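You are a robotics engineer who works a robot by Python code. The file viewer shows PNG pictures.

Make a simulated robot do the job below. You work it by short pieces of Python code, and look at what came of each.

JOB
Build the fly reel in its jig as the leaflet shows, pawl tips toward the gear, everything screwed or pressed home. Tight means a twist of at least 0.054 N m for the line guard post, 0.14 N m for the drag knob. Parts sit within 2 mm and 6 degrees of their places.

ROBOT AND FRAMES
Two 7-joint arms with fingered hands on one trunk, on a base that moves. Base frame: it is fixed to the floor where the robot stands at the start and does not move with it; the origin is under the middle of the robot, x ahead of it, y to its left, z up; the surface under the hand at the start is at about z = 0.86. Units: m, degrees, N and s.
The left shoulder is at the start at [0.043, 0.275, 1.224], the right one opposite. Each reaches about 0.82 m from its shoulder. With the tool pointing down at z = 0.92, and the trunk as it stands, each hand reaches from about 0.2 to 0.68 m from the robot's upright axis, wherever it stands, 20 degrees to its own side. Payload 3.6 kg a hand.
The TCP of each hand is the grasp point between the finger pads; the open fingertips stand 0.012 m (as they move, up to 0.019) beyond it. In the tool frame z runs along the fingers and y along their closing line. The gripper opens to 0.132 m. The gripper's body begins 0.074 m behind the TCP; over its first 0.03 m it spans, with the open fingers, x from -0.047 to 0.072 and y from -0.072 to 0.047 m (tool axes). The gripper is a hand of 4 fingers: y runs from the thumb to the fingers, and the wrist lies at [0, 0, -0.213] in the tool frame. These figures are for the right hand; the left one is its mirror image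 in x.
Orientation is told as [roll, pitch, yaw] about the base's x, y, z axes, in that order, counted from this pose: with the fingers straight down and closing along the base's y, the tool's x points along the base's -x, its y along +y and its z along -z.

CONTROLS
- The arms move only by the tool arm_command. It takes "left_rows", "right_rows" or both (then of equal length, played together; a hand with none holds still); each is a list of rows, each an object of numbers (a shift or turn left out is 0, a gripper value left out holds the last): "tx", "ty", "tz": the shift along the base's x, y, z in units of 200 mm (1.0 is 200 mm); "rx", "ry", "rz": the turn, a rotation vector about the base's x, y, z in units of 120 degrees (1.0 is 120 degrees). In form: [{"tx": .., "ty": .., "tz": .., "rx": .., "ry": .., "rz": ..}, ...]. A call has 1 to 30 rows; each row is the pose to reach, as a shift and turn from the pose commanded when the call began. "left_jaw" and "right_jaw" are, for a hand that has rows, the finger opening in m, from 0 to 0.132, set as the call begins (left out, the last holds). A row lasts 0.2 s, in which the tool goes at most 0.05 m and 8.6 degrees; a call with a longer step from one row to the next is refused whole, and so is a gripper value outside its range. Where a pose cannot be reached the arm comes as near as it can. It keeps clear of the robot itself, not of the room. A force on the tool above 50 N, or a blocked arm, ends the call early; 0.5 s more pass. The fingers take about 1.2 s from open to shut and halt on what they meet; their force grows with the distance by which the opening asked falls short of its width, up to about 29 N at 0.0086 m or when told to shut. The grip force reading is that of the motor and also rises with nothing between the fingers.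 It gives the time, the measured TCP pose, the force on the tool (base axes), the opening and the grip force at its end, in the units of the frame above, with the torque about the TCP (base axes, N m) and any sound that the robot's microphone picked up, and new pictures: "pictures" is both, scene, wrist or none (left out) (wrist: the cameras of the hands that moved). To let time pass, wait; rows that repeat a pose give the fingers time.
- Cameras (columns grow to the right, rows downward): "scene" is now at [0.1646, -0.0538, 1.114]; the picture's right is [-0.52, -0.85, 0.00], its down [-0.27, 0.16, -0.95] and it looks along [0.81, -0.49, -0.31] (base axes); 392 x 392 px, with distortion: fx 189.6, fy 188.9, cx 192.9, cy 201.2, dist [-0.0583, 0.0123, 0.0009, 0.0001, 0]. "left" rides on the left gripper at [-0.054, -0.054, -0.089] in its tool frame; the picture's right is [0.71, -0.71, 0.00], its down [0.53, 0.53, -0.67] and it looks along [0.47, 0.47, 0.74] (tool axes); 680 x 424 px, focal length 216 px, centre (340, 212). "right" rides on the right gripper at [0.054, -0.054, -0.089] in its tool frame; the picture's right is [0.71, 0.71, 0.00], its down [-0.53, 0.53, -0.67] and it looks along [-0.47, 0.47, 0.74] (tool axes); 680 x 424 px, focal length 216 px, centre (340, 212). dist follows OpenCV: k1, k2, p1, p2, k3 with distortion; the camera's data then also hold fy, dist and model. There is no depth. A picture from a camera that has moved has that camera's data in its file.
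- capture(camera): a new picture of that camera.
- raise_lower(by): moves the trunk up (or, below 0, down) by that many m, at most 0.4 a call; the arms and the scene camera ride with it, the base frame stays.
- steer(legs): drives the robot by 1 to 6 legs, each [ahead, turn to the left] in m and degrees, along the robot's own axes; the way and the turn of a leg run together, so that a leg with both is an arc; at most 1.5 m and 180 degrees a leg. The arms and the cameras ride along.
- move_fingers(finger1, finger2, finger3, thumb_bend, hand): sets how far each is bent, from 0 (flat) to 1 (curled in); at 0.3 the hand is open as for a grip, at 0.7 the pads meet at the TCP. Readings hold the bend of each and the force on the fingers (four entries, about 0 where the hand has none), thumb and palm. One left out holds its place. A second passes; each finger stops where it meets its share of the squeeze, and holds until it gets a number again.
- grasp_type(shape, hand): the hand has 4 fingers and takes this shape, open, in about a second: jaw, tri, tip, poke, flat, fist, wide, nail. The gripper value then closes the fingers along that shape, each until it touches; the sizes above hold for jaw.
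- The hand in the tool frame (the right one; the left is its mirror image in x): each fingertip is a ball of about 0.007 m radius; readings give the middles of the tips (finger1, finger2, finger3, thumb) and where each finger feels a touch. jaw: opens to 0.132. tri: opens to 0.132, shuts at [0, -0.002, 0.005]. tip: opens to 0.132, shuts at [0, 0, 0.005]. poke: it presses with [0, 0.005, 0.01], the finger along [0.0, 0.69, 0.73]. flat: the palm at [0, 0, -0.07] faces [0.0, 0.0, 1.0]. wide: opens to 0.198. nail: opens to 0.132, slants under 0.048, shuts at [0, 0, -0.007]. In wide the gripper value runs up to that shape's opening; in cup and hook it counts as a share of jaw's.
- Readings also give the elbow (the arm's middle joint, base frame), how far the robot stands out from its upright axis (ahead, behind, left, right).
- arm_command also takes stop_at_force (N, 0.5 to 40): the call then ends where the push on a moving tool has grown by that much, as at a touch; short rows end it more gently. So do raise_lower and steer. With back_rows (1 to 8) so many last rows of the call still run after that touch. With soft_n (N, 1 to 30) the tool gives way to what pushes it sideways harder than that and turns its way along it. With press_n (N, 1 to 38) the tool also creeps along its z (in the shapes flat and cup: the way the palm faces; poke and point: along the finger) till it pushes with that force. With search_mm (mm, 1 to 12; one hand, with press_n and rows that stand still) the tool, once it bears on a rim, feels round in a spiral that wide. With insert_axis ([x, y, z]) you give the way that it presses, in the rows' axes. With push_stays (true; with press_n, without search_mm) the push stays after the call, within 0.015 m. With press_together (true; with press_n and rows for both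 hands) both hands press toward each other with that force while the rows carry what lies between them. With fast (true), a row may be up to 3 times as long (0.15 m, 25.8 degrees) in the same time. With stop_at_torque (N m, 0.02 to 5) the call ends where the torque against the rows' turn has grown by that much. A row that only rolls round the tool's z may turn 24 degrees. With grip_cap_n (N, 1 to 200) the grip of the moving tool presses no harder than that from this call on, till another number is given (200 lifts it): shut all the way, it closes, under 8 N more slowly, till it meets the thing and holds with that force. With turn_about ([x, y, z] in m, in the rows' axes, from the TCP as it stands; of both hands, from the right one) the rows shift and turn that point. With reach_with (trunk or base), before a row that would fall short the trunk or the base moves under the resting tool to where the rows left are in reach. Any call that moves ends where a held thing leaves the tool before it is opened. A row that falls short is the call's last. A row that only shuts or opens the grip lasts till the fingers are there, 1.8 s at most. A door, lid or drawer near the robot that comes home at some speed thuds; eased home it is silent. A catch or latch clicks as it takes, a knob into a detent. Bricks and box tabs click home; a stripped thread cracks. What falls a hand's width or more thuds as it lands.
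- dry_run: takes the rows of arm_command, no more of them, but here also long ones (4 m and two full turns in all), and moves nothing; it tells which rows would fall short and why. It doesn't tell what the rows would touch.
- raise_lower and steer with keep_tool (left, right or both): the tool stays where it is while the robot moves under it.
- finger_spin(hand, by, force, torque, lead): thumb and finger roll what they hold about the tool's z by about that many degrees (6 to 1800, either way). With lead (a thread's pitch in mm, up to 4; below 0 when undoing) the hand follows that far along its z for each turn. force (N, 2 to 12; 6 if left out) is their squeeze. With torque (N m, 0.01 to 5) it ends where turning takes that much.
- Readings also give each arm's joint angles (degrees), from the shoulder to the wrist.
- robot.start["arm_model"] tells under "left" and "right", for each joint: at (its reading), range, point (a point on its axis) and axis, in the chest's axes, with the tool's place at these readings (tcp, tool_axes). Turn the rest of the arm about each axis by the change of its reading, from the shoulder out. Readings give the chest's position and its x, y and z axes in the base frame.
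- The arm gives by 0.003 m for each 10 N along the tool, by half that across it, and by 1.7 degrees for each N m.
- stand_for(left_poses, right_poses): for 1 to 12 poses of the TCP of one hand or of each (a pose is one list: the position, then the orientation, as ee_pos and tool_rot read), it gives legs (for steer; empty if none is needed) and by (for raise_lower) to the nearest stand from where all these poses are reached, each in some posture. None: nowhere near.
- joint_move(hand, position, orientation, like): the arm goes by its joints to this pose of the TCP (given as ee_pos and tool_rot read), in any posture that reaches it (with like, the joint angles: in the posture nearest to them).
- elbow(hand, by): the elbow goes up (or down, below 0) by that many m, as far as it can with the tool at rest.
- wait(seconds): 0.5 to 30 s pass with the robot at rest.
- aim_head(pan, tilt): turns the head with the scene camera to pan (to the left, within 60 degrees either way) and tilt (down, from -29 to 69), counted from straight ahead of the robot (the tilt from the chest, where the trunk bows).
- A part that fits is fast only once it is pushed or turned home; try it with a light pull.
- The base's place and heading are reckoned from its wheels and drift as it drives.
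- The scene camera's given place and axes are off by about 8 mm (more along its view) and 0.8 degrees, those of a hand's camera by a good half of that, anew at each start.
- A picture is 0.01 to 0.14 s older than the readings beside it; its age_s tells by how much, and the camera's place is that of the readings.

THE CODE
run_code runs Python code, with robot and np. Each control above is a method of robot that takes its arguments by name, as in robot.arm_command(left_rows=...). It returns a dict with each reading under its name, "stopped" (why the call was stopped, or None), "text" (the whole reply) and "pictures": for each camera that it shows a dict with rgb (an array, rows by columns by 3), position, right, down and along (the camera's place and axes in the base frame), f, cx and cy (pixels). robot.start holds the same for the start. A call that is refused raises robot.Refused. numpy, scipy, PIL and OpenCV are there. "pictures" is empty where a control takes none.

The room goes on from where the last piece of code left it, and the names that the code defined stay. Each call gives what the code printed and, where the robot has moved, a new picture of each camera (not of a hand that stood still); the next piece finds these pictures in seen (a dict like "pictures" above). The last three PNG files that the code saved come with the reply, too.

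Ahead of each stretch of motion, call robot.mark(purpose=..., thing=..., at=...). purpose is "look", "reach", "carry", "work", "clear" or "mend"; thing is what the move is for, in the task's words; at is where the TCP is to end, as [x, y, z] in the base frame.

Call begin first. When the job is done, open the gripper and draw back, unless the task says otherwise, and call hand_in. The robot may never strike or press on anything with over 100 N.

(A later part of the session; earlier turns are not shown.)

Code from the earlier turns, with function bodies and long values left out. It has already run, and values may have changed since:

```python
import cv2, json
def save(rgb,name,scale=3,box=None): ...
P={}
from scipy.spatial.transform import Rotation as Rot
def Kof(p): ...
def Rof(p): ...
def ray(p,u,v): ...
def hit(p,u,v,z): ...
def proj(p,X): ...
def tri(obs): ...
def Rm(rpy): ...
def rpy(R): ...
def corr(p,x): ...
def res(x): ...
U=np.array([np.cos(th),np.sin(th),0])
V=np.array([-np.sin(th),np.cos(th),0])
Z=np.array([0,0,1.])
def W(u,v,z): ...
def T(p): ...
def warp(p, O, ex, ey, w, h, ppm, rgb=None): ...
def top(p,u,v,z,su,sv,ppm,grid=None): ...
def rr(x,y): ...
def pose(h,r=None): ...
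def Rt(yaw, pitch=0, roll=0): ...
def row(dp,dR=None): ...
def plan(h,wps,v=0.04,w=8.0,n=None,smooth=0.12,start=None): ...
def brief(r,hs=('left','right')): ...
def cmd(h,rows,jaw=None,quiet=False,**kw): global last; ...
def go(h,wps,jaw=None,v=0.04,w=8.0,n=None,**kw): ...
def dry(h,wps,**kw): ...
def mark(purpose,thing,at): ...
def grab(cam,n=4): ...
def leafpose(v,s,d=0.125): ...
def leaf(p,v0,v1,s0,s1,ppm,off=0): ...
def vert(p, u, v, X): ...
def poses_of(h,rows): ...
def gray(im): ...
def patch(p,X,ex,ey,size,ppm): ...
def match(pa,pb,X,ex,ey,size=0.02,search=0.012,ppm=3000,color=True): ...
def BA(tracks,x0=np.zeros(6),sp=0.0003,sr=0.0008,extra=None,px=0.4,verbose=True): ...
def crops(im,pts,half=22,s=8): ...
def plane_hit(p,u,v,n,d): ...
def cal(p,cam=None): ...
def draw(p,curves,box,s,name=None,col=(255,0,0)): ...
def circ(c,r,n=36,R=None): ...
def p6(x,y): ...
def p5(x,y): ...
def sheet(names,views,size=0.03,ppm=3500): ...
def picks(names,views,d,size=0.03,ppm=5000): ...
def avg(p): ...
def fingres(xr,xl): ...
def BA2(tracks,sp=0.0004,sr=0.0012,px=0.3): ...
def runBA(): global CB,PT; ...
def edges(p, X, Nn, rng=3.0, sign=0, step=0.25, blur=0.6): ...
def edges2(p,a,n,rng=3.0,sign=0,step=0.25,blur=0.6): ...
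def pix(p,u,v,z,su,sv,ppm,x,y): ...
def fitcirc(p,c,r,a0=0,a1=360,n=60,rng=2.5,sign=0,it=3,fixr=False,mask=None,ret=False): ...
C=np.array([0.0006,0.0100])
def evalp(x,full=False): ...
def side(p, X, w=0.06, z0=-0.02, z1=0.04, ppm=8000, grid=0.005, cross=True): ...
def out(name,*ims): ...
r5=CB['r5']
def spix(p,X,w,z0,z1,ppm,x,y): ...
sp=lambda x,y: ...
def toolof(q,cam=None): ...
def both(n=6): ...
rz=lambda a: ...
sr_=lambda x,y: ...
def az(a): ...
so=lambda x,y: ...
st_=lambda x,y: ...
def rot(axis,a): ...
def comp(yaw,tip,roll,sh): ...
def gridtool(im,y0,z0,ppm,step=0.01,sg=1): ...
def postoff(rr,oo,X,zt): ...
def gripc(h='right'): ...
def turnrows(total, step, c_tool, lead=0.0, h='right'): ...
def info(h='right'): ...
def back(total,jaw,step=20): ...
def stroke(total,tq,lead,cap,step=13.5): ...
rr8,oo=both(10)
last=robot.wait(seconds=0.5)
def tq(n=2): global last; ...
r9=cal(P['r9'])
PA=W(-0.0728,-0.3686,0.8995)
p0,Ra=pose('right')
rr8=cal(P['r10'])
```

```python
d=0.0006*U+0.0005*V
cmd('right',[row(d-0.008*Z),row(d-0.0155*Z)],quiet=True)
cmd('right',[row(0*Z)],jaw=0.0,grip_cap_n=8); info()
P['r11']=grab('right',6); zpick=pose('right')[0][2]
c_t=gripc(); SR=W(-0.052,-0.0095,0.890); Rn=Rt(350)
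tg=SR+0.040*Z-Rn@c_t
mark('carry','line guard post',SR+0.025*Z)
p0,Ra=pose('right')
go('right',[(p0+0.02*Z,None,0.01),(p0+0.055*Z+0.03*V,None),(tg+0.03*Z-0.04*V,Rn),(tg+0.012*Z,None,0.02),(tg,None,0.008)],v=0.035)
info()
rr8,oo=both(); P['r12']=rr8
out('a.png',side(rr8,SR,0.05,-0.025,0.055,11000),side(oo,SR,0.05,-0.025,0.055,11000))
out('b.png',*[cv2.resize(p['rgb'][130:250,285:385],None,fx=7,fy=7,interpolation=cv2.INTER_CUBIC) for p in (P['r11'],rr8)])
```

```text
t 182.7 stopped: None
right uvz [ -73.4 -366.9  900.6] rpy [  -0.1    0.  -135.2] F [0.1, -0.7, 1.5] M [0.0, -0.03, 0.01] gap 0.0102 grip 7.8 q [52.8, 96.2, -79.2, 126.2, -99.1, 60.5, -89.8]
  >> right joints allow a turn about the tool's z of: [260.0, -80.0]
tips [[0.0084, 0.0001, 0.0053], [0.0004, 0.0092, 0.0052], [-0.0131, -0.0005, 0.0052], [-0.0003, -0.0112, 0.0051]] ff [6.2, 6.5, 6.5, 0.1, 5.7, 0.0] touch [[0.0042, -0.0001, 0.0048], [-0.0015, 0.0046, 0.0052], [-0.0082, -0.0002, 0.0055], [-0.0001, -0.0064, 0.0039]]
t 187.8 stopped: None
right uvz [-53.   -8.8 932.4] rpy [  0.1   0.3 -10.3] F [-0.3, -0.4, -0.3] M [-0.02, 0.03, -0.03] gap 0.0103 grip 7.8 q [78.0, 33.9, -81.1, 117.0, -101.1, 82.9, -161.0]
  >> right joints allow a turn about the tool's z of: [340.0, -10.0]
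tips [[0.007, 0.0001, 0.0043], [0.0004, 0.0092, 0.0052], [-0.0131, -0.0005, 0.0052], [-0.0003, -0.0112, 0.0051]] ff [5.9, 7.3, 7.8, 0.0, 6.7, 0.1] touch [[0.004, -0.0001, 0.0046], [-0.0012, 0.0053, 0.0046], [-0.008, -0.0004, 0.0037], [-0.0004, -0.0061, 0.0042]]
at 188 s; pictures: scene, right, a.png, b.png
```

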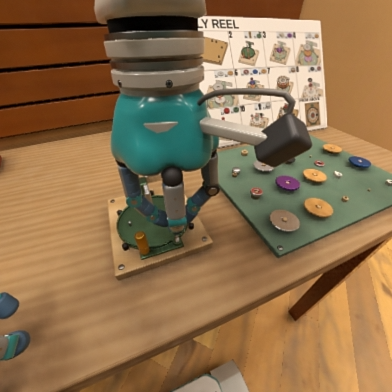

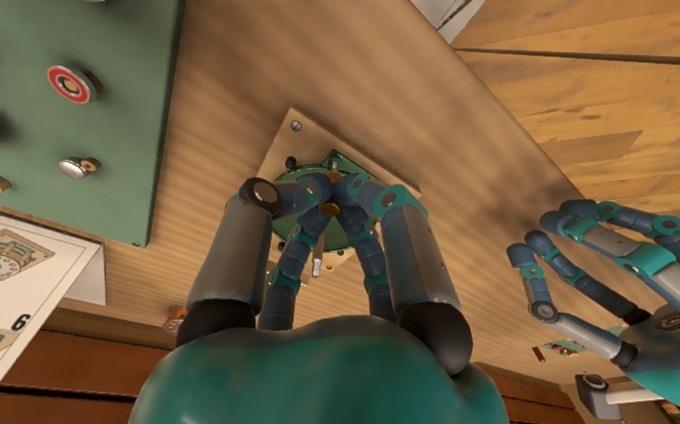

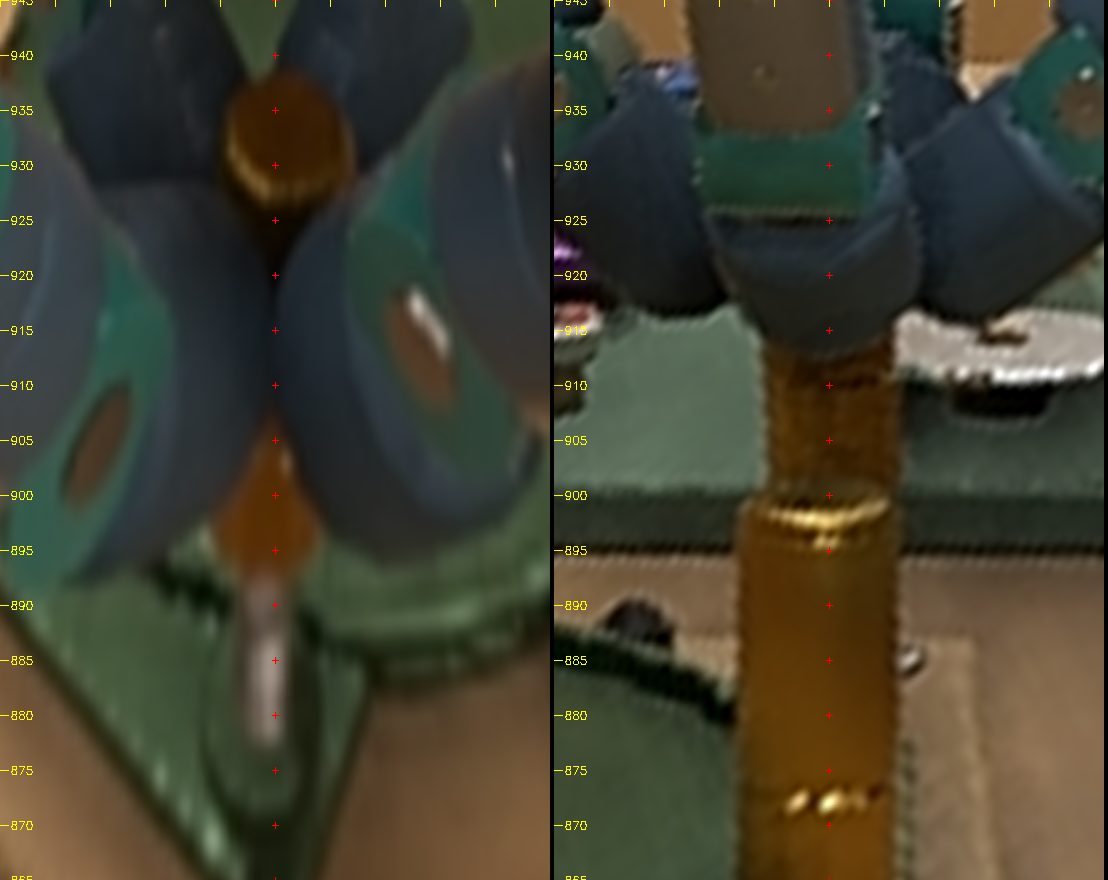

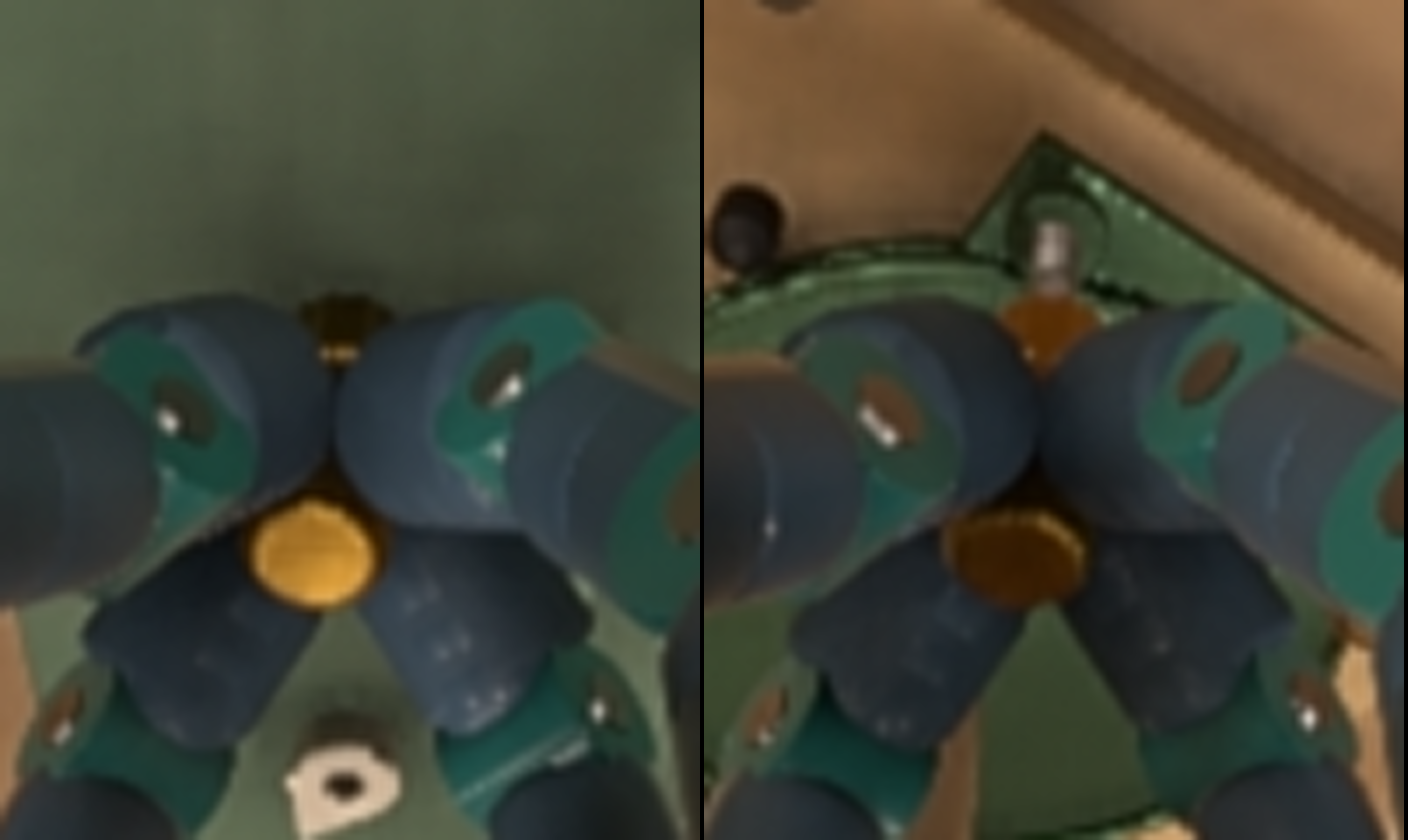

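```python
s_=lambda x,y:spix(rr8,SR,0.05,-0.025,0.055,11000,x,y)
vd=az(35)
print('post foot',T(hit(rr8,*s_(268,578),0.9007)+0.0056*vd)*1000)
print('stud base',T(hit(rr8,*s_(266,748),0.8805)+0.0025*vd)*1000)
c_,r_,e=fitcirc(rr8,W(-0.0523,-0.009,0.8805),0.0048,np.r_[130:300:5],sign=-1,rng=1.5); print('boss',T(c_)*1000,r_,e)
c_,r_,e=fitcirc(rr8,W(-0.051,-0.0105,0.9317),0.0052,sign=0,rng=1.5); print('top',T(c_)*1000,r_,e)
t,R=toolof(rr8); print(T(t)*1000,T(t+R@(gripc()+[0,0,.005]))*1000)
print(T(hit(rr8,296.3,125.5,0.8733))*1000)
out('a.png',top(rr8,-0.05,-0.02,0.8805,0.05,0.07,15000,0.005))
```

```text
post foot [-52.0193  -8.4101 900.7   ]
stud base [-52.0013  -8.3846 880.5   ]
boss [-52.5676  -8.5998 880.5   ] 0.004937517739993438 0.03975069374899647
top [-50.67    -9.6768 931.7   ] 0.00531982272515447 0.08641306291156617
[-53.294   -9.155  931.7686] [-50.4997 -10.6682 926.7482]
[-58.2441 -45.0945 873.3   ]
at 188 s; pictures: a.png
```

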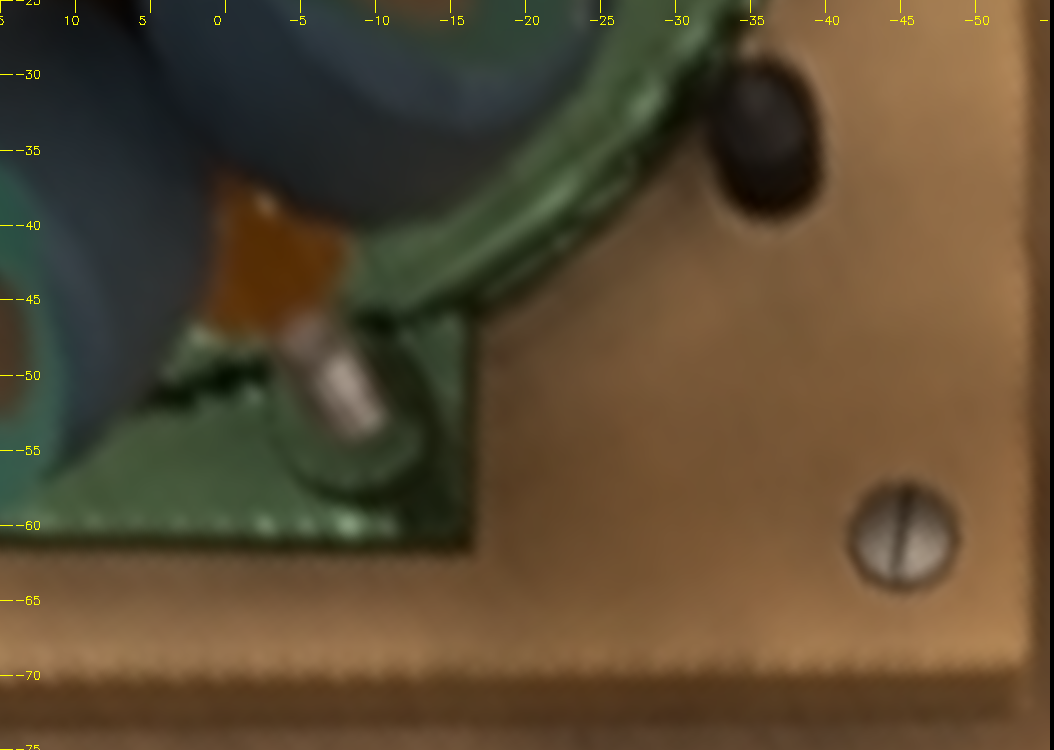

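```python
Rc=Rot.from_rotvec(-1.5/31*U-1.1/31*V).as_matrix(); piv=W(-0.0522,-0.0084,0.9); dd=piv+Rc@(t-piv)-t-0.0002*U
cmd('right',[row(dd*0.6-0.002*Z,Rot.from_rotvec(0.6*Rot.from_matrix(Rc).as_rotvec()).as_matrix())]+[row(dd-z*Z,Rc) for z in (0.005,0.008,0.010,0.012,0.014,0.016,0.018)],stop_at_force=3)
info()
rr8,oo=both()
out('a.png',side(rr8,SR,0.05,-0.025,0.055,11000),side(oo,SR,0.05,-0.025,0.055,11000))
```

```text
t 190.2 stopped: stopped in row 8 (right hand): the force on the tool changed by as much as was asked; the commanded pose now lies on the row's line, as far along as the tool got
right uvz [-54.6  -8.6 913.5] rpy [-2.5 -2.2 -9.9] F [-1.2, -0.4, 2.9] M [0.0, 0.01, 0.0] gap 0.0101 grip 7.8 q [78.0, 31.1, -84.1, 115.7, -104.4, 83.9, -159.1]
  >> right joints allow a turn about the tool's z of: [340.0, -10.0]
  >> stopped in row 8 (right hand): the force on the tool changed by as much as was asked; the commanded pose now lies on the row's line, as far along as the tool got
tips [[0.0081, -0.0002, 0.0052], [0.0004, 0.0092, 0.0052], [-0.0131, -0.0005, 0.0052], [-0.0003, -0.0112, 0.0051]] ff [5.8, 7.5, 7.8, 0.1, 7.5, 0.1] touch [[0.0027, -0.0005, 0.0054], [-0.0011, 0.0047, 0.0048], [-0.0078, 0.0005, 0.0033], [-0.001, -0.007, 0.003]]
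at 190 s; pictures: scene, right, a.png
```

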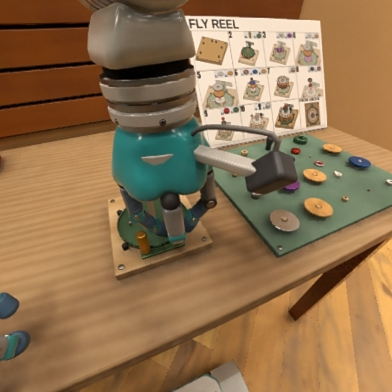

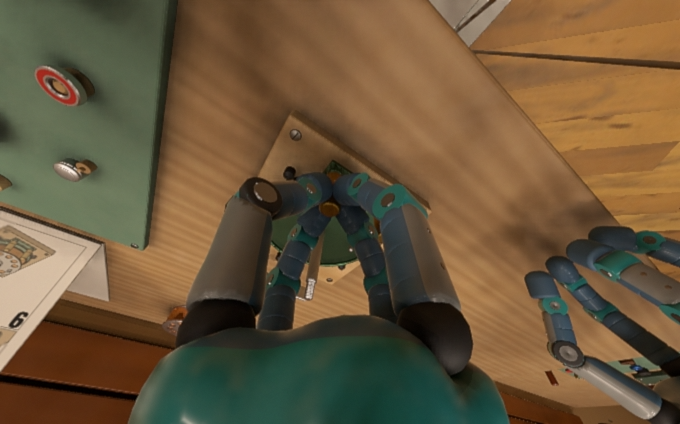

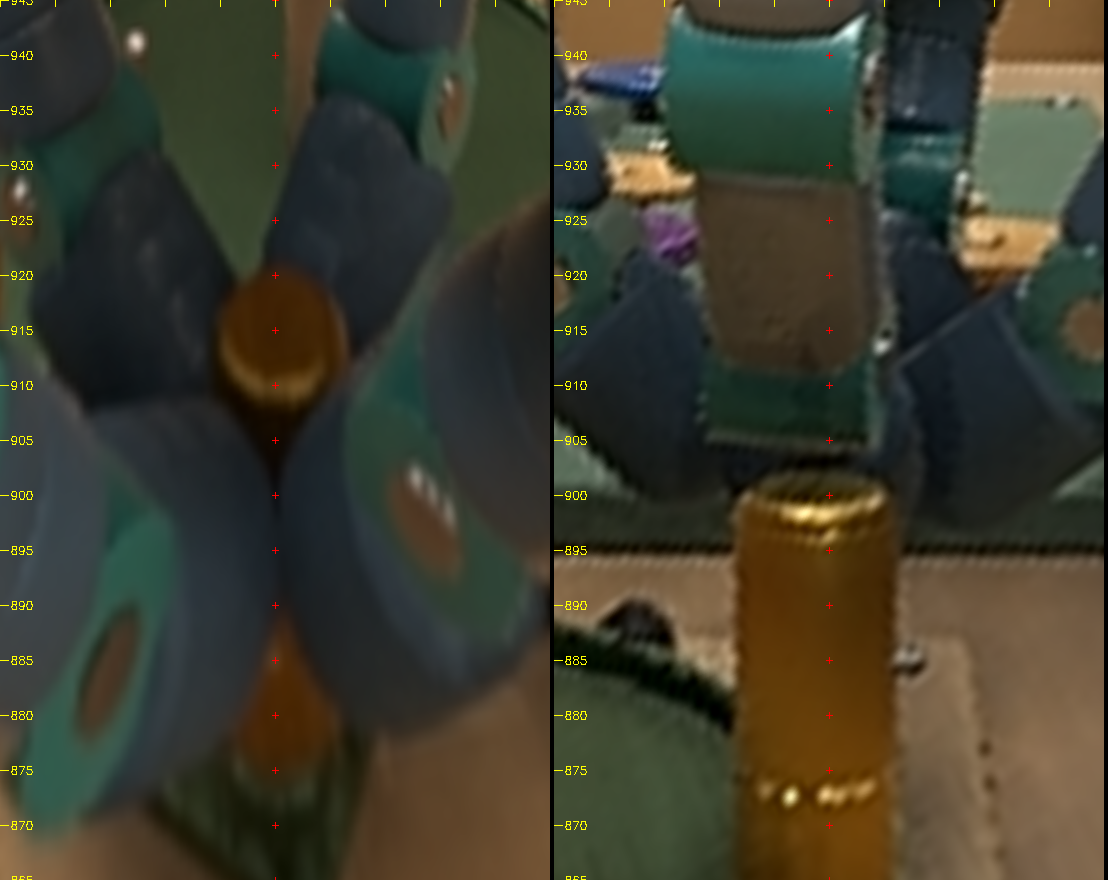

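```python
mark('work','line guard post',W(-0.0524,-0.0085,0.9125))
t,R=toolof(rr8); Rn=Rt(351)@R.T; cpost=t+R@(gripc()+[0,0,0.005]); print(T(cpost)*1000)
d=(cpost-t)*[1,1,0]+0.0007*Z
cmd('right',[row(0*Z),row(d*.5,Rot.from_rotvec(0.5*Rot.from_matrix(Rn).as_rotvec()).as_matrix()),row(d,Rn),row(d,Rn)],jaw=0.02); info()
rr8,oo=both(); d=postoff(rr8,oo,cpost,0.914)
out('a.png',side(rr8,SR,0.05,-0.025,0.055,11000),side(oo,SR,0.05,-0.025,0.055,11000))
```

```text
[-51.3809 -10.3004 909.1205]
t 191.8 stopped: None
right uvz [-52.  -10.5 913.3] rpy [-0.1  0.  -9.2] F [-0.6, 0.0, 0.0] M [-0.03, 0.0, -0.02] gap 0.0213 grip 0.0 q [76.7, 33.2, -83.1, 115.9, -103.6, 81.6, -162.4]
  >> right joints allow a turn about the tool's z of: [350.0, -10.0]
tips [[0.0159, 0.0006, 0.0051], [0.0012, 0.0164, 0.0048], [-0.017, 0.0, 0.0045], [0.0001, -0.0163, 0.0043]] ff [0.0, 0.0, 0.0, 0.0, 0.1, 0.1] touch None
post top [-50.8319 -10.1771 914.    ] 5.59 0.15 tool [-51.4761 -10.6462 913.0953]
at 192 s; pictures: scene, right, a.png
```

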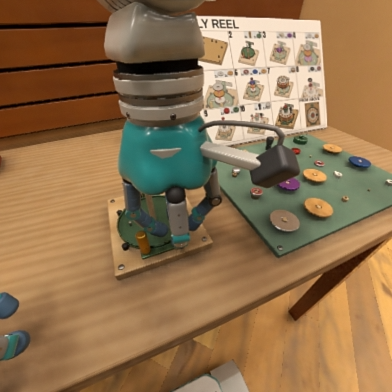

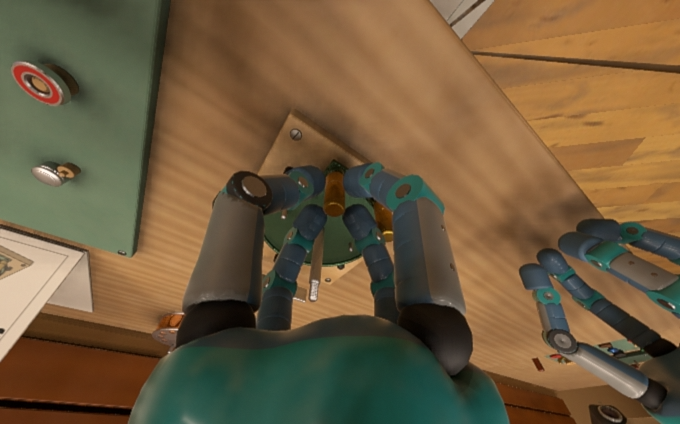

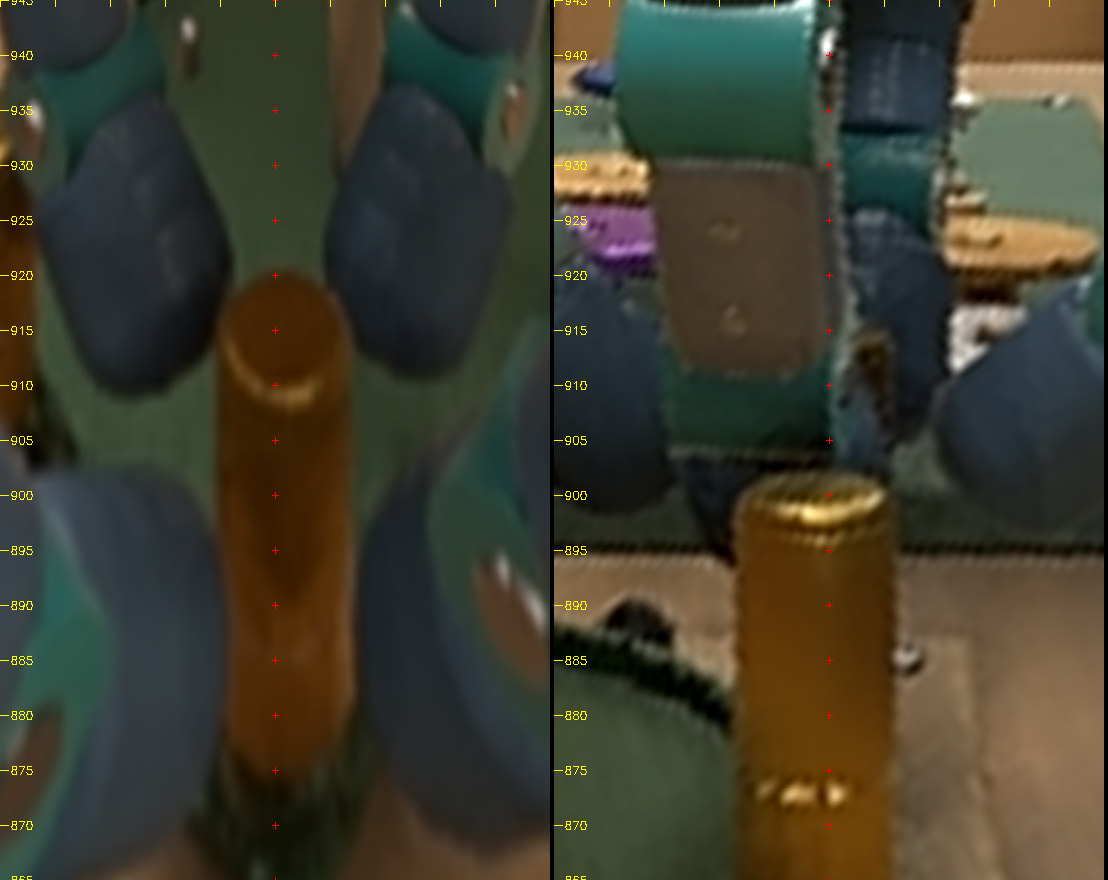

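```python
def stroke(total,tq_,lead,cap,step=13.5,d0=None,push=0.0004):
    cmd('right',[row(0*Z if d0 is None else d0)],jaw=0.0,grip_cap_n=cap,quiet=True); info()
    rows=turnrows(total,step,gripc(),lead)
    for r_ in rows: r_['tz']-=push/.2
    cmd('right',rows,stop_at_torque=tq_); info()
stroke(324,0.075,0.0008,8,d0=0.0005*U+0.0004*V+0.0008*Z)
rr8,oo=both()
out('a.png',side(rr8,SR,0.05,-0.025,0.055,11000),side(oo,W(C[0],C[1],0.9),0.13,-0.045,0.035,8000))
```

```text
tips [[0.0117, -0.0007, 0.0066], [-0.0004, 0.0119, 0.0052], [-0.0127, 0.0001, 0.0058], [0.0007, -0.0117, 0.0054]] ff [1.1, 0.5, 0.7, 0.0, 1.0, 0.1] touch [[0.0077, -0.0001, 0.0062], [0.0005, 0.0057, 0.005], [-0.0065, 0.0, 0.0053], [0.0, -0.0051, 0.0048]]
t 197.7 stopped: None
right uvz [-51.5  -9.6 912.6] rpy [ 0.3 -0.2 26.8] F [0.1, 0.8, 0.3] M [-0.01, -0.04, -0.02] gap 0.0096 grip 5.8 q [58.4, 27.8, -64.1, 115.7, -114.2, 101.2, 154.7]
  >> right joints allow a turn about the tool's z of: [20.0, -330.0]
tips [[0.0109, 0.0007, 0.0048], [-0.0003, 0.0105, 0.0051], [-0.01, -0.0005, 0.0046], [-0.0004, -0.0107, 0.0048]] ff [5.1, 4.3, 5.3, 0.1, 4.5, 0.1] touch [[0.0057, 0.0, 0.0048], [0.0004, 0.0058, 0.0048], [-0.0058, 0.0004, 0.005], [0.0, -0.0064, 0.0049]]
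at 198 s; pictures: scene, right, a.png
```

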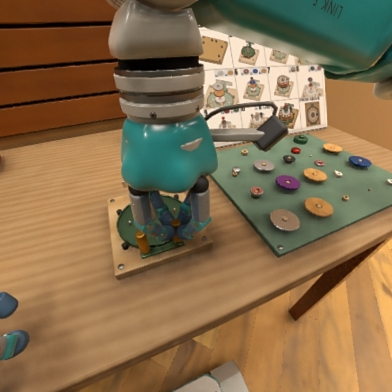

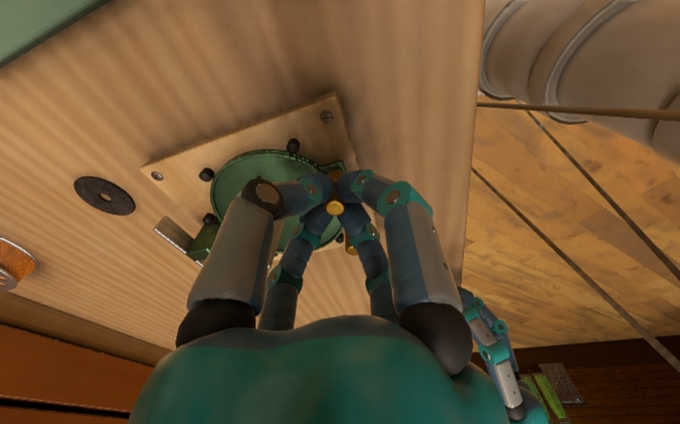

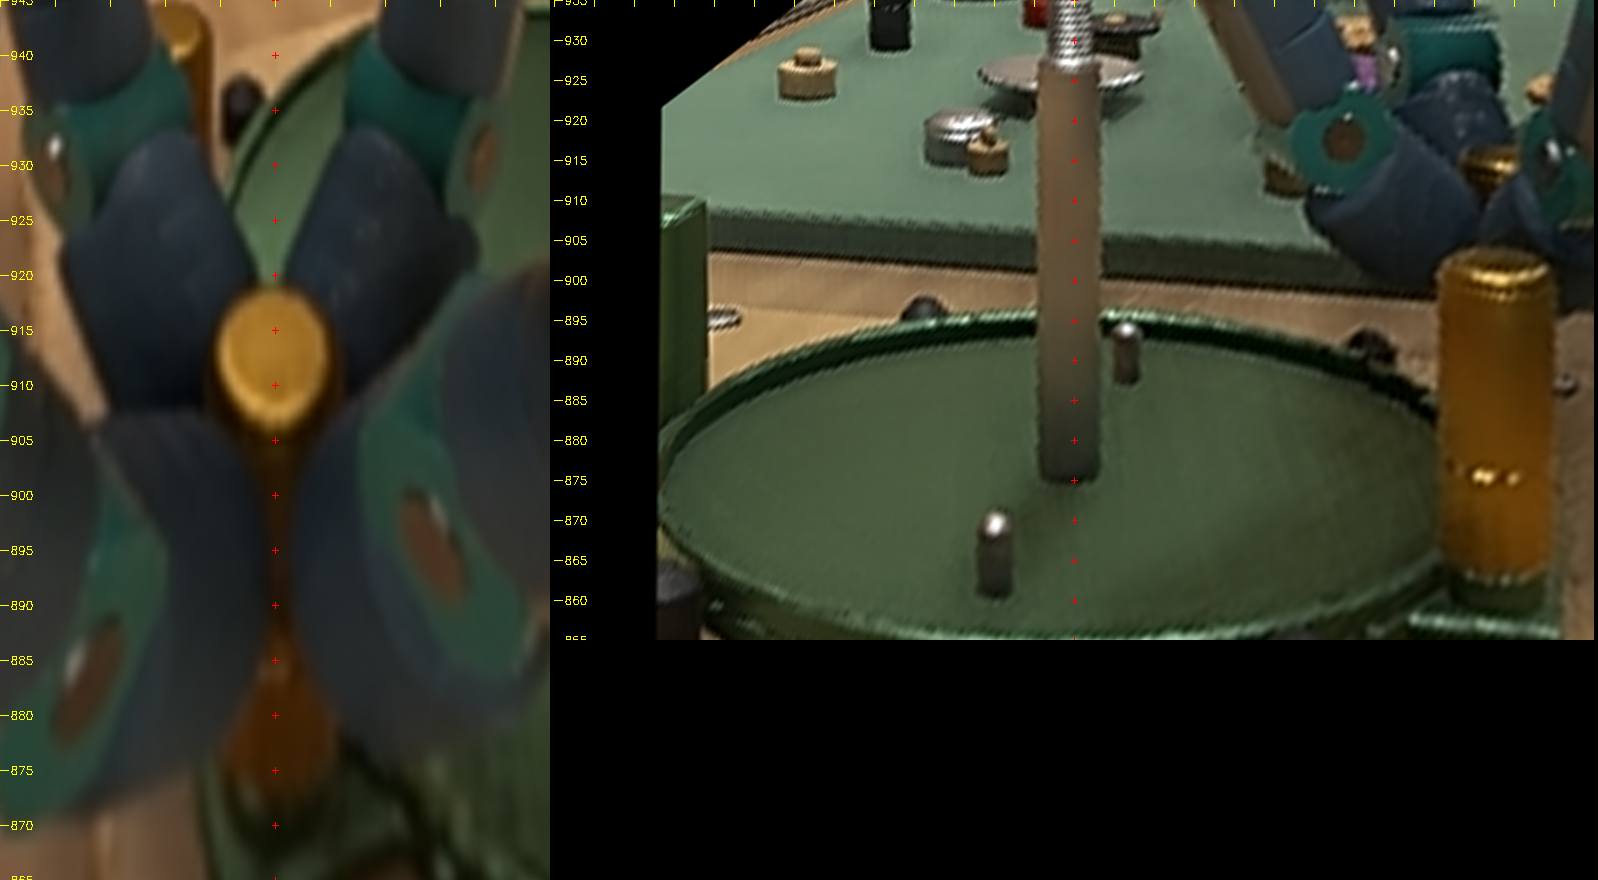

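```python
def back(total,jaw,step=20,dz=0.0):
    c=pose('right')[1]@gripc(); c[2]=0; c=c*0.7+dz*Z; n=int(np.ceil(total/step))
    rows=[row(c*0.3),row(c)]+[row(c,rz(total*i/n)) for i in range(1,n+1)]
    cmd('right',rows,jaw=jaw,stop_at_torque=0.1); info()
for k in range(2):
    back(324,0.018,dz=0.0008)
    if last['stopped']: break
    stroke(324,0.085,0.0008,8,push=0.0002)
    if last['stopped']: break
rr8,oo=both()
out('a.png',side(rr8,SR,0.05,-0.025,0.055,11000),side(oo,W(C[0],C[1],0.9),0.13,-0.045,0.035,8000))
```

```text
t 202.6 stopped: None
right uvz [-50.5 -10.5 914.1] rpy [ 0.2 -0.1 -8.9] F [-0.1, -0.5, 0.2] M [-0.01, 0.01, -0.01] gap 0.0179 grip 0.1 q [84.2, 33.9, -90.4, 115.9, -99.7, 73.5, -161.3]
  >> right joints allow a turn about the tool's z of: [350.0, -10.0]
tips [[0.0151, -0.0001, 0.0048], [0.0005, 0.015, 0.0045], [-0.0147, 0.0006, 0.0051], [-0.0005, -0.0157, 0.0052]] ff [0.0, 0.0, 0.1, 0.0, 0.0, 0.0] touch None
tips [[0.0116, 0.0007, 0.0064], [-0.0004, 0.0116, 0.0061], [-0.0104, -0.0002, 0.0063], [0.0002, -0.011, 0.0053]] ff [4.7, 4.1, 4.0, 0.0, 3.9, 0.0] touch [[0.0072, -0.0001, 0.0059], [-0.0002, 0.0054, 0.006], [-0.0046, 0.0001, 0.0066], [0.0, -0.0061, 0.0048]]
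t 208.8 stopped: None
right uvz [-50.9  -9.3 913.7] rpy [ 0.3 -0.2 26.8] F [-0.5, -0.6, 0.3] M [0.01, 0.03, 0.01] gap 0.0087 grip 5.8 q [58.3, 27.7, -63.9, 115.5, -114.4, 101.3, 154.6]
  >> right joints allow a turn about the tool's z of: [20.0, -330.0]
tips [[0.0121, 0.0008, 0.0051], [-0.0001, 0.0113, 0.0041], [-0.0097, 0.0005, 0.0059], [0.0, -0.0103, 0.0041]] ff [6.0, 4.0, 4.9, 0.0, 4.9, 0.1] touch [[0.0072, 0.0001, 0.0044], [-0.0001, 0.0067, 0.0035], [-0.0058, 0.0, 0.0056], [0.0007, -0.0055, 0.0051]]
t 213.8 stopped: None
right uvz [-52.7 -10.4 913.2] rpy [ 0.2 -0.2 -9. ] F [0.2, -0.4, -1.0] M [-0.01, -0.03, -0.01] gap 0.0179 grip 0.1 q [84.4, 33.7, -91.4, 116.0, -100.0, 72.7, -160.7]
  >> right joints allow a turn about the tool's z of: [350.0, -10.0]
tips [[0.0159, -0.0003, 0.0059], [0.0005, 0.014, 0.005], [-0.0154, -0.0004, 0.0049], [0.0007, -0.0149, 0.0051]] ff [0.0, 0.0, 0.1, 0.0, 0.1, 0.1] touch None
tips [[0.0103, -0.0003, 0.0037], [-0.0004, 0.011, 0.0042], [-0.0104, -0.0001, 0.0046], [-0.0003, -0.0102, 0.0039]] ff [6.4, 6.7, 6.9, 0.0, 6.1, 0.1] touch [[0.0067, -0.0002, 0.0044], [-0.0003, 0.0068, 0.0042], [-0.0051, -0.0002, 0.0046], [0.0004, -0.0049, 0.0041]]
t 220.2 stopped: None
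right uvz [-52.1 -10.1 913.1] rpy [-0.  -0.1 27. ] F [0.4, -0.4, -0.5] M [0.0, -0.01, 0.02] gap 0.0101 grip 7.8 q [57.9, 27.6, -64.2, 115.6, -114.9, 101.4, 154.4]
  >> right joints allow a turn about the tool's z of: [20.0, -330.0]
tips [[0.01, -0.0006, 0.0048], [-0.0004, 0.011, 0.0042], [-0.0104, -0.0001, 0.0046], [-0.0004, -0.0094, 0.0049]] ff [7.2, 6.6, 7.5, 0.0, 6.1, 0.1] touch [[0.006, 0.0002, 0.0041], [0.0006, 0.0071, 0.0039], [-0.0072, 0.0015, 0.0046], [-0.0007, -0.0048, 0.0044]]
at 220 s; pictures: scene, a.png
```

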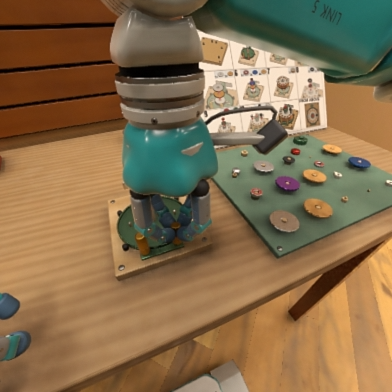

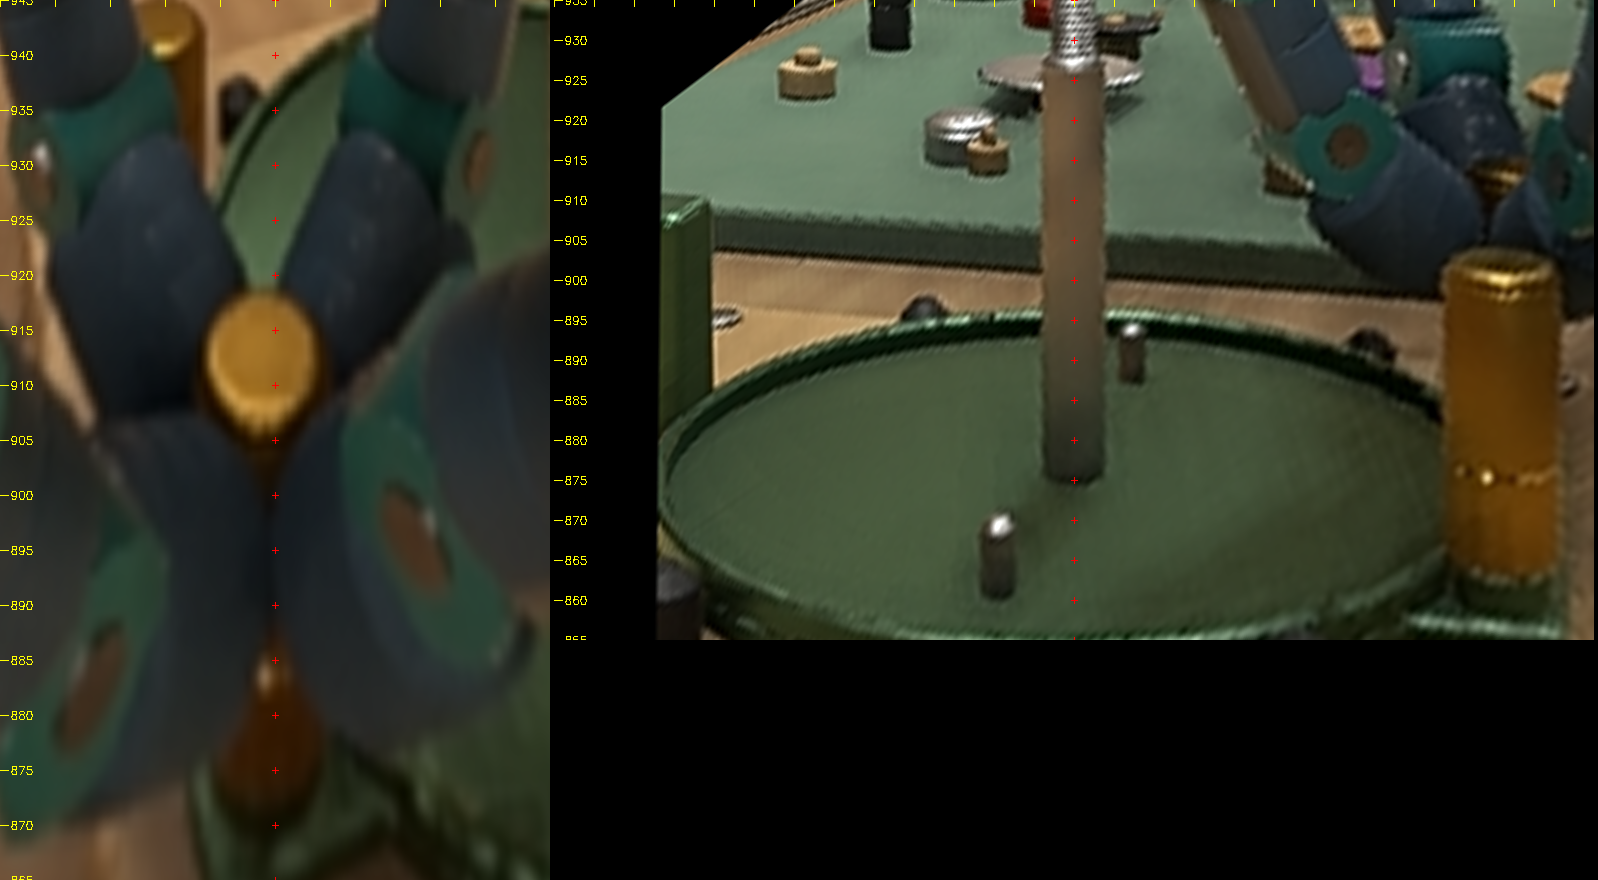

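```python
back(270,0.018,dz=0.0)
if not last['stopped']: stroke(270,0.09,0.0008,8,step=10,push=0.0003)
rr8,oo=both()
out('a.png',side(rr8,SR,0.05,-0.025,0.055,11000),side(oo,W(C[0],C[1],0.9),0.13,-0.045,0.035,8000))
```

```text
t 224.7 stopped: None
right uvz [-51.3 -10.9 913. ] rpy [  0.1  -0.1 -62.9] F [0.0, 0.6, -0.4] M [0.01, 0.01, -0.01] gap 0.0187 grip 0.0 q [81.4, 33.3, -88.2, 115.7, -101.5, 76.4, -107.3]
  >> right joints allow a turn about the tool's z of: [290.0, -60.0]
tips [[0.0155, 0.0001, 0.0059], [0.0011, 0.0158, 0.0056], [-0.0154, 0.0001, 0.0051], [-0.0002, -0.016, 0.0055]] ff [0.1, 0.0, 0.0, 0.0, 0.0, 0.0] touch None
tips [[0.012, -0.0001, 0.0057], [0.0002, 0.0101, 0.0047], [-0.0099, 0.0002, 0.0062], [0.0001, -0.0119, 0.0053]] ff [2.6, 2.4, 2.6, 0.0, 2.4, 0.1] touch [[0.0077, 0.0, 0.0069], [-0.0007, 0.0061, 0.0052], [-0.0045, 0.0002, 0.0057], [-0.0001, -0.0069, 0.0038]]
t 229.1 stopped: stopped in row 14 (right hand): the torque grew by the amount asked; the commanded pose is now the measured one
right uvz [-53.8  -8.9 911.6] rpy [  0.2  -0.2 164.5] F [-0.2, -1.4, 1.7] M [-0.01, -0.01, 0.08] gap 0.0094 grip 8.0 q [72.0, 32.0, -78.6, 115.4, -105.7, 86.3, 22.7]
  >> right joints allow a turn about the tool's z of: [160.0, -200.0]
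  >> stopped in row 14 (right hand): the torque grew by the amount asked; the commanded pose is now the measured one
tips [[0.012, 0.0, 0.0043], [0.0002, 0.0101, 0.0047], [-0.0086, -0.0006, 0.0051], [-0.0002, -0.0095, 0.0036]] ff [10.7, 7.3, 7.3, 0.0, 5.8, 0.0] touch [[0.008, 0.0007, 0.0054], [0.0015, 0.0066, 0.005], [-0.0048, 0.0002, 0.0046], [0.0008, -0.0047, 0.0038]]
at 229 s; pictures: scene, right, a.png
```

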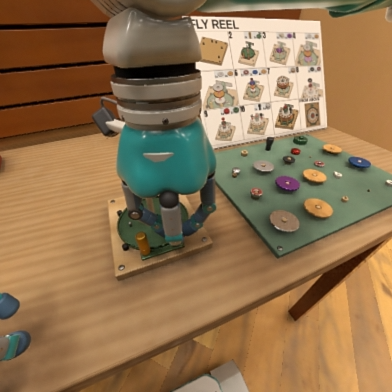

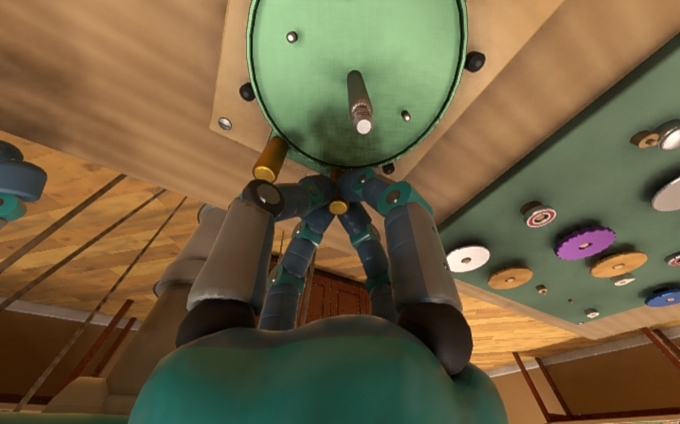

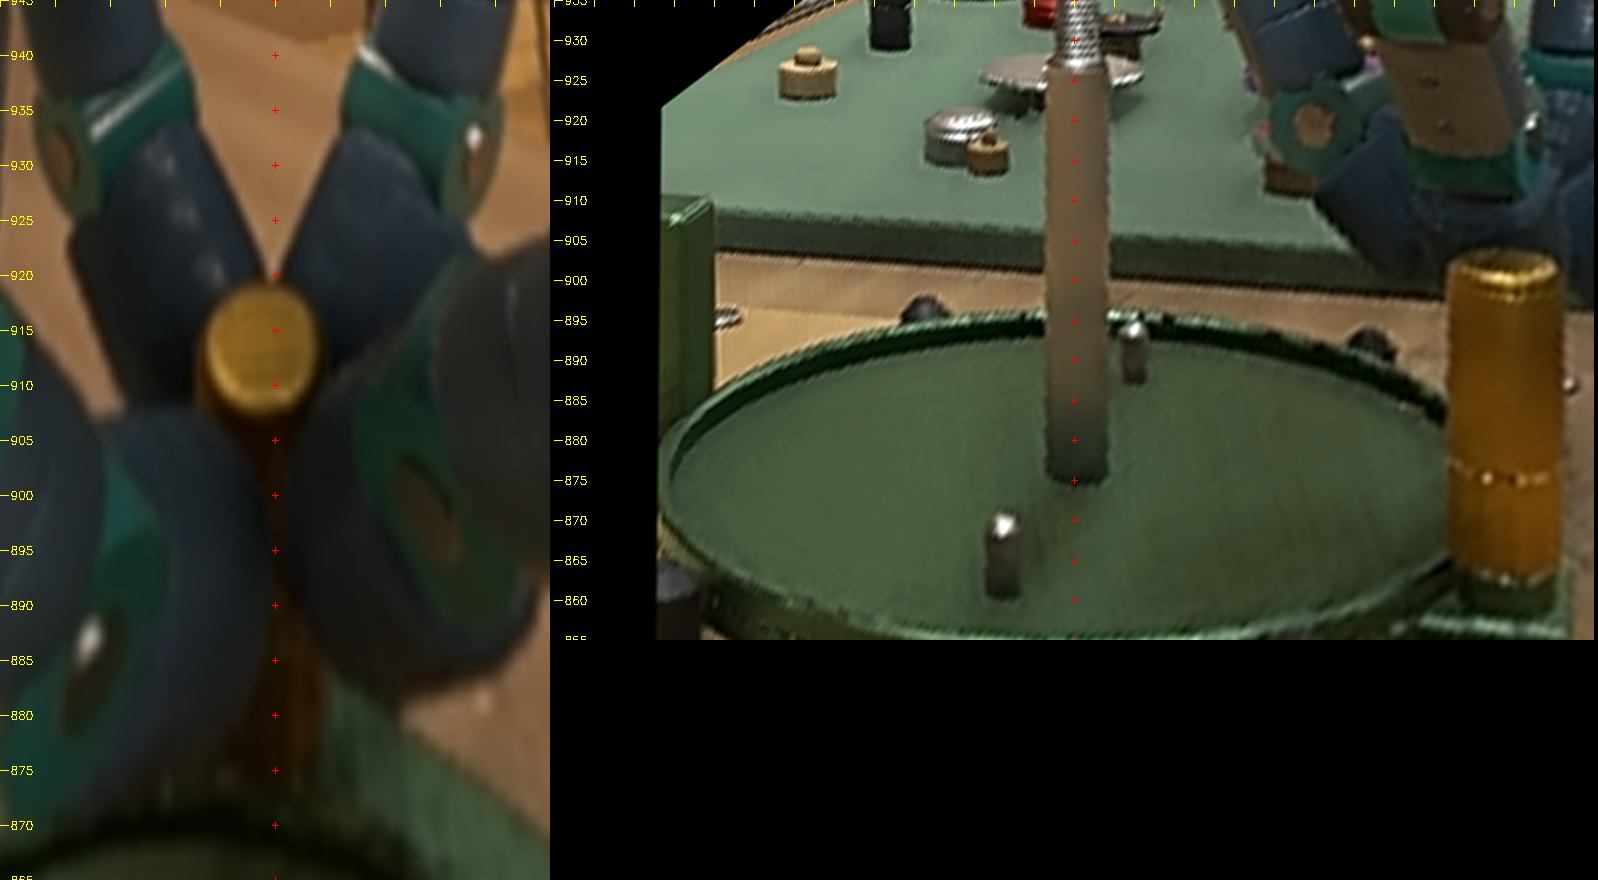

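```python
cmd('right',turnrows(5,2.5,gripc(),0.0008),stop_at_torque=0.08); info(); tq(1)
```

```text
t 230.0 stopped: None
right uvz [-53.8  -8.8 911.8] rpy [  0.2  -0.5 159.7] F [0.9, 0.0, 1.5] M [0.03, 0.01, 0.12] gap 0.0082 grip 8.4 q [71.6, 31.9, -78.1, 115.5, -105.8, 86.7, 27.4]
  >> right joints allow a turn about the tool's z of: [150.0, -200.0]
tips [[0.012, 0.0, 0.0043], [0.0002, 0.0101, 0.0047], [-0.0086, -0.0006, 0.0051], [0.0005, -0.0094, 0.0049]] ff [10.3, 6.7, 7.3, 0.1, 6.7, 0.0] touch [[0.0081, -0.0005, 0.0052], [0.0003, 0.0066, 0.0049], [-0.0034, -0.0001, 0.0048], [0.0007, -0.0045, 0.0054]]
Mz [0.12, 0.11] 0.11499999999999999 [1.69, 0.73, 1.05]
at 230 s; pictures: scene, right
```

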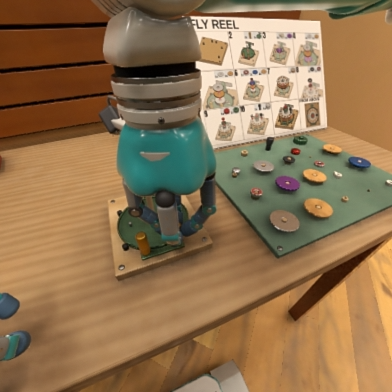

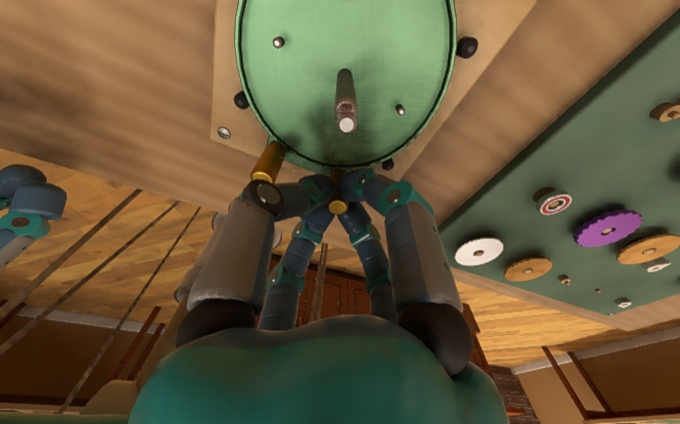

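```python
p0,Ra=pose('right')
mark('clear','line guard post',p0+0.04*Z)
cmd('right',[row(0*Z),row(0.003*Z),row(0.015*Z),row(0.032*Z-0.005*V),row(0.045*Z-0.02*V)],jaw=0.02,quiet=True)
P['r13']=grab('right',6); P['o4']=grab('left',8)
G=W(-0.0057,-0.2325,0.8817)
tg=G+0.0045*Z
mark('reach','gear',tg)
go('right',[(tg+0.05*Z+0.02*V,Rt(135)),(tg+0.012*Z,None,0.02),(tg,None,0.006)],jaw=0.058); info()
P['r14']=grab('right',6); rr8=cal(P['r14']); oo=cal(grab('left',6))
t,R=toolof(rr8); print(T(t)*1000)
out('a.png',top(rr8,-0.0057,-0.2325,0.8817,0.07,0.07,11000,0.01),side(oo,G,0.08,-0.025,0.03,9000))
r10=cal(P['r10'])
out('b.png',top(r10,-0.014,-0.354,0.874,0.03,0.03,20000,0.005),top(r5,-0.014,-0.354,0.874,0.03,0.03,20000,0.005))
```

```text
t 234.9 stopped: None
right uvz [  -6.4 -232.4  887.9] rpy [  0.2  -0.1 135.1] F [-0.1, 0.2, 0.2] M [0.03, 0.02, -0.05] gap 0.0562 grip 0.0 q [56.4, 67.9, -72.0, 118.6, -105.3, 76.3, 18.4]
  >> right joints allow a turn about the tool's z of: [170.0, -190.0]
tips [[0.0358, -0.0002, 0.0051], [-0.0005, 0.0356, 0.0059], [-0.0354, 0.0001, 0.0053], [-0.0001, -0.0346, 0.0061]] ff [0.0, 0.0, 0.0, 0.0, 0.0, 0.0] touch None
[  -6.0947 -232.9296  887.4391]
at 235 s; pictures: scene, right, a.png, b.png
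```

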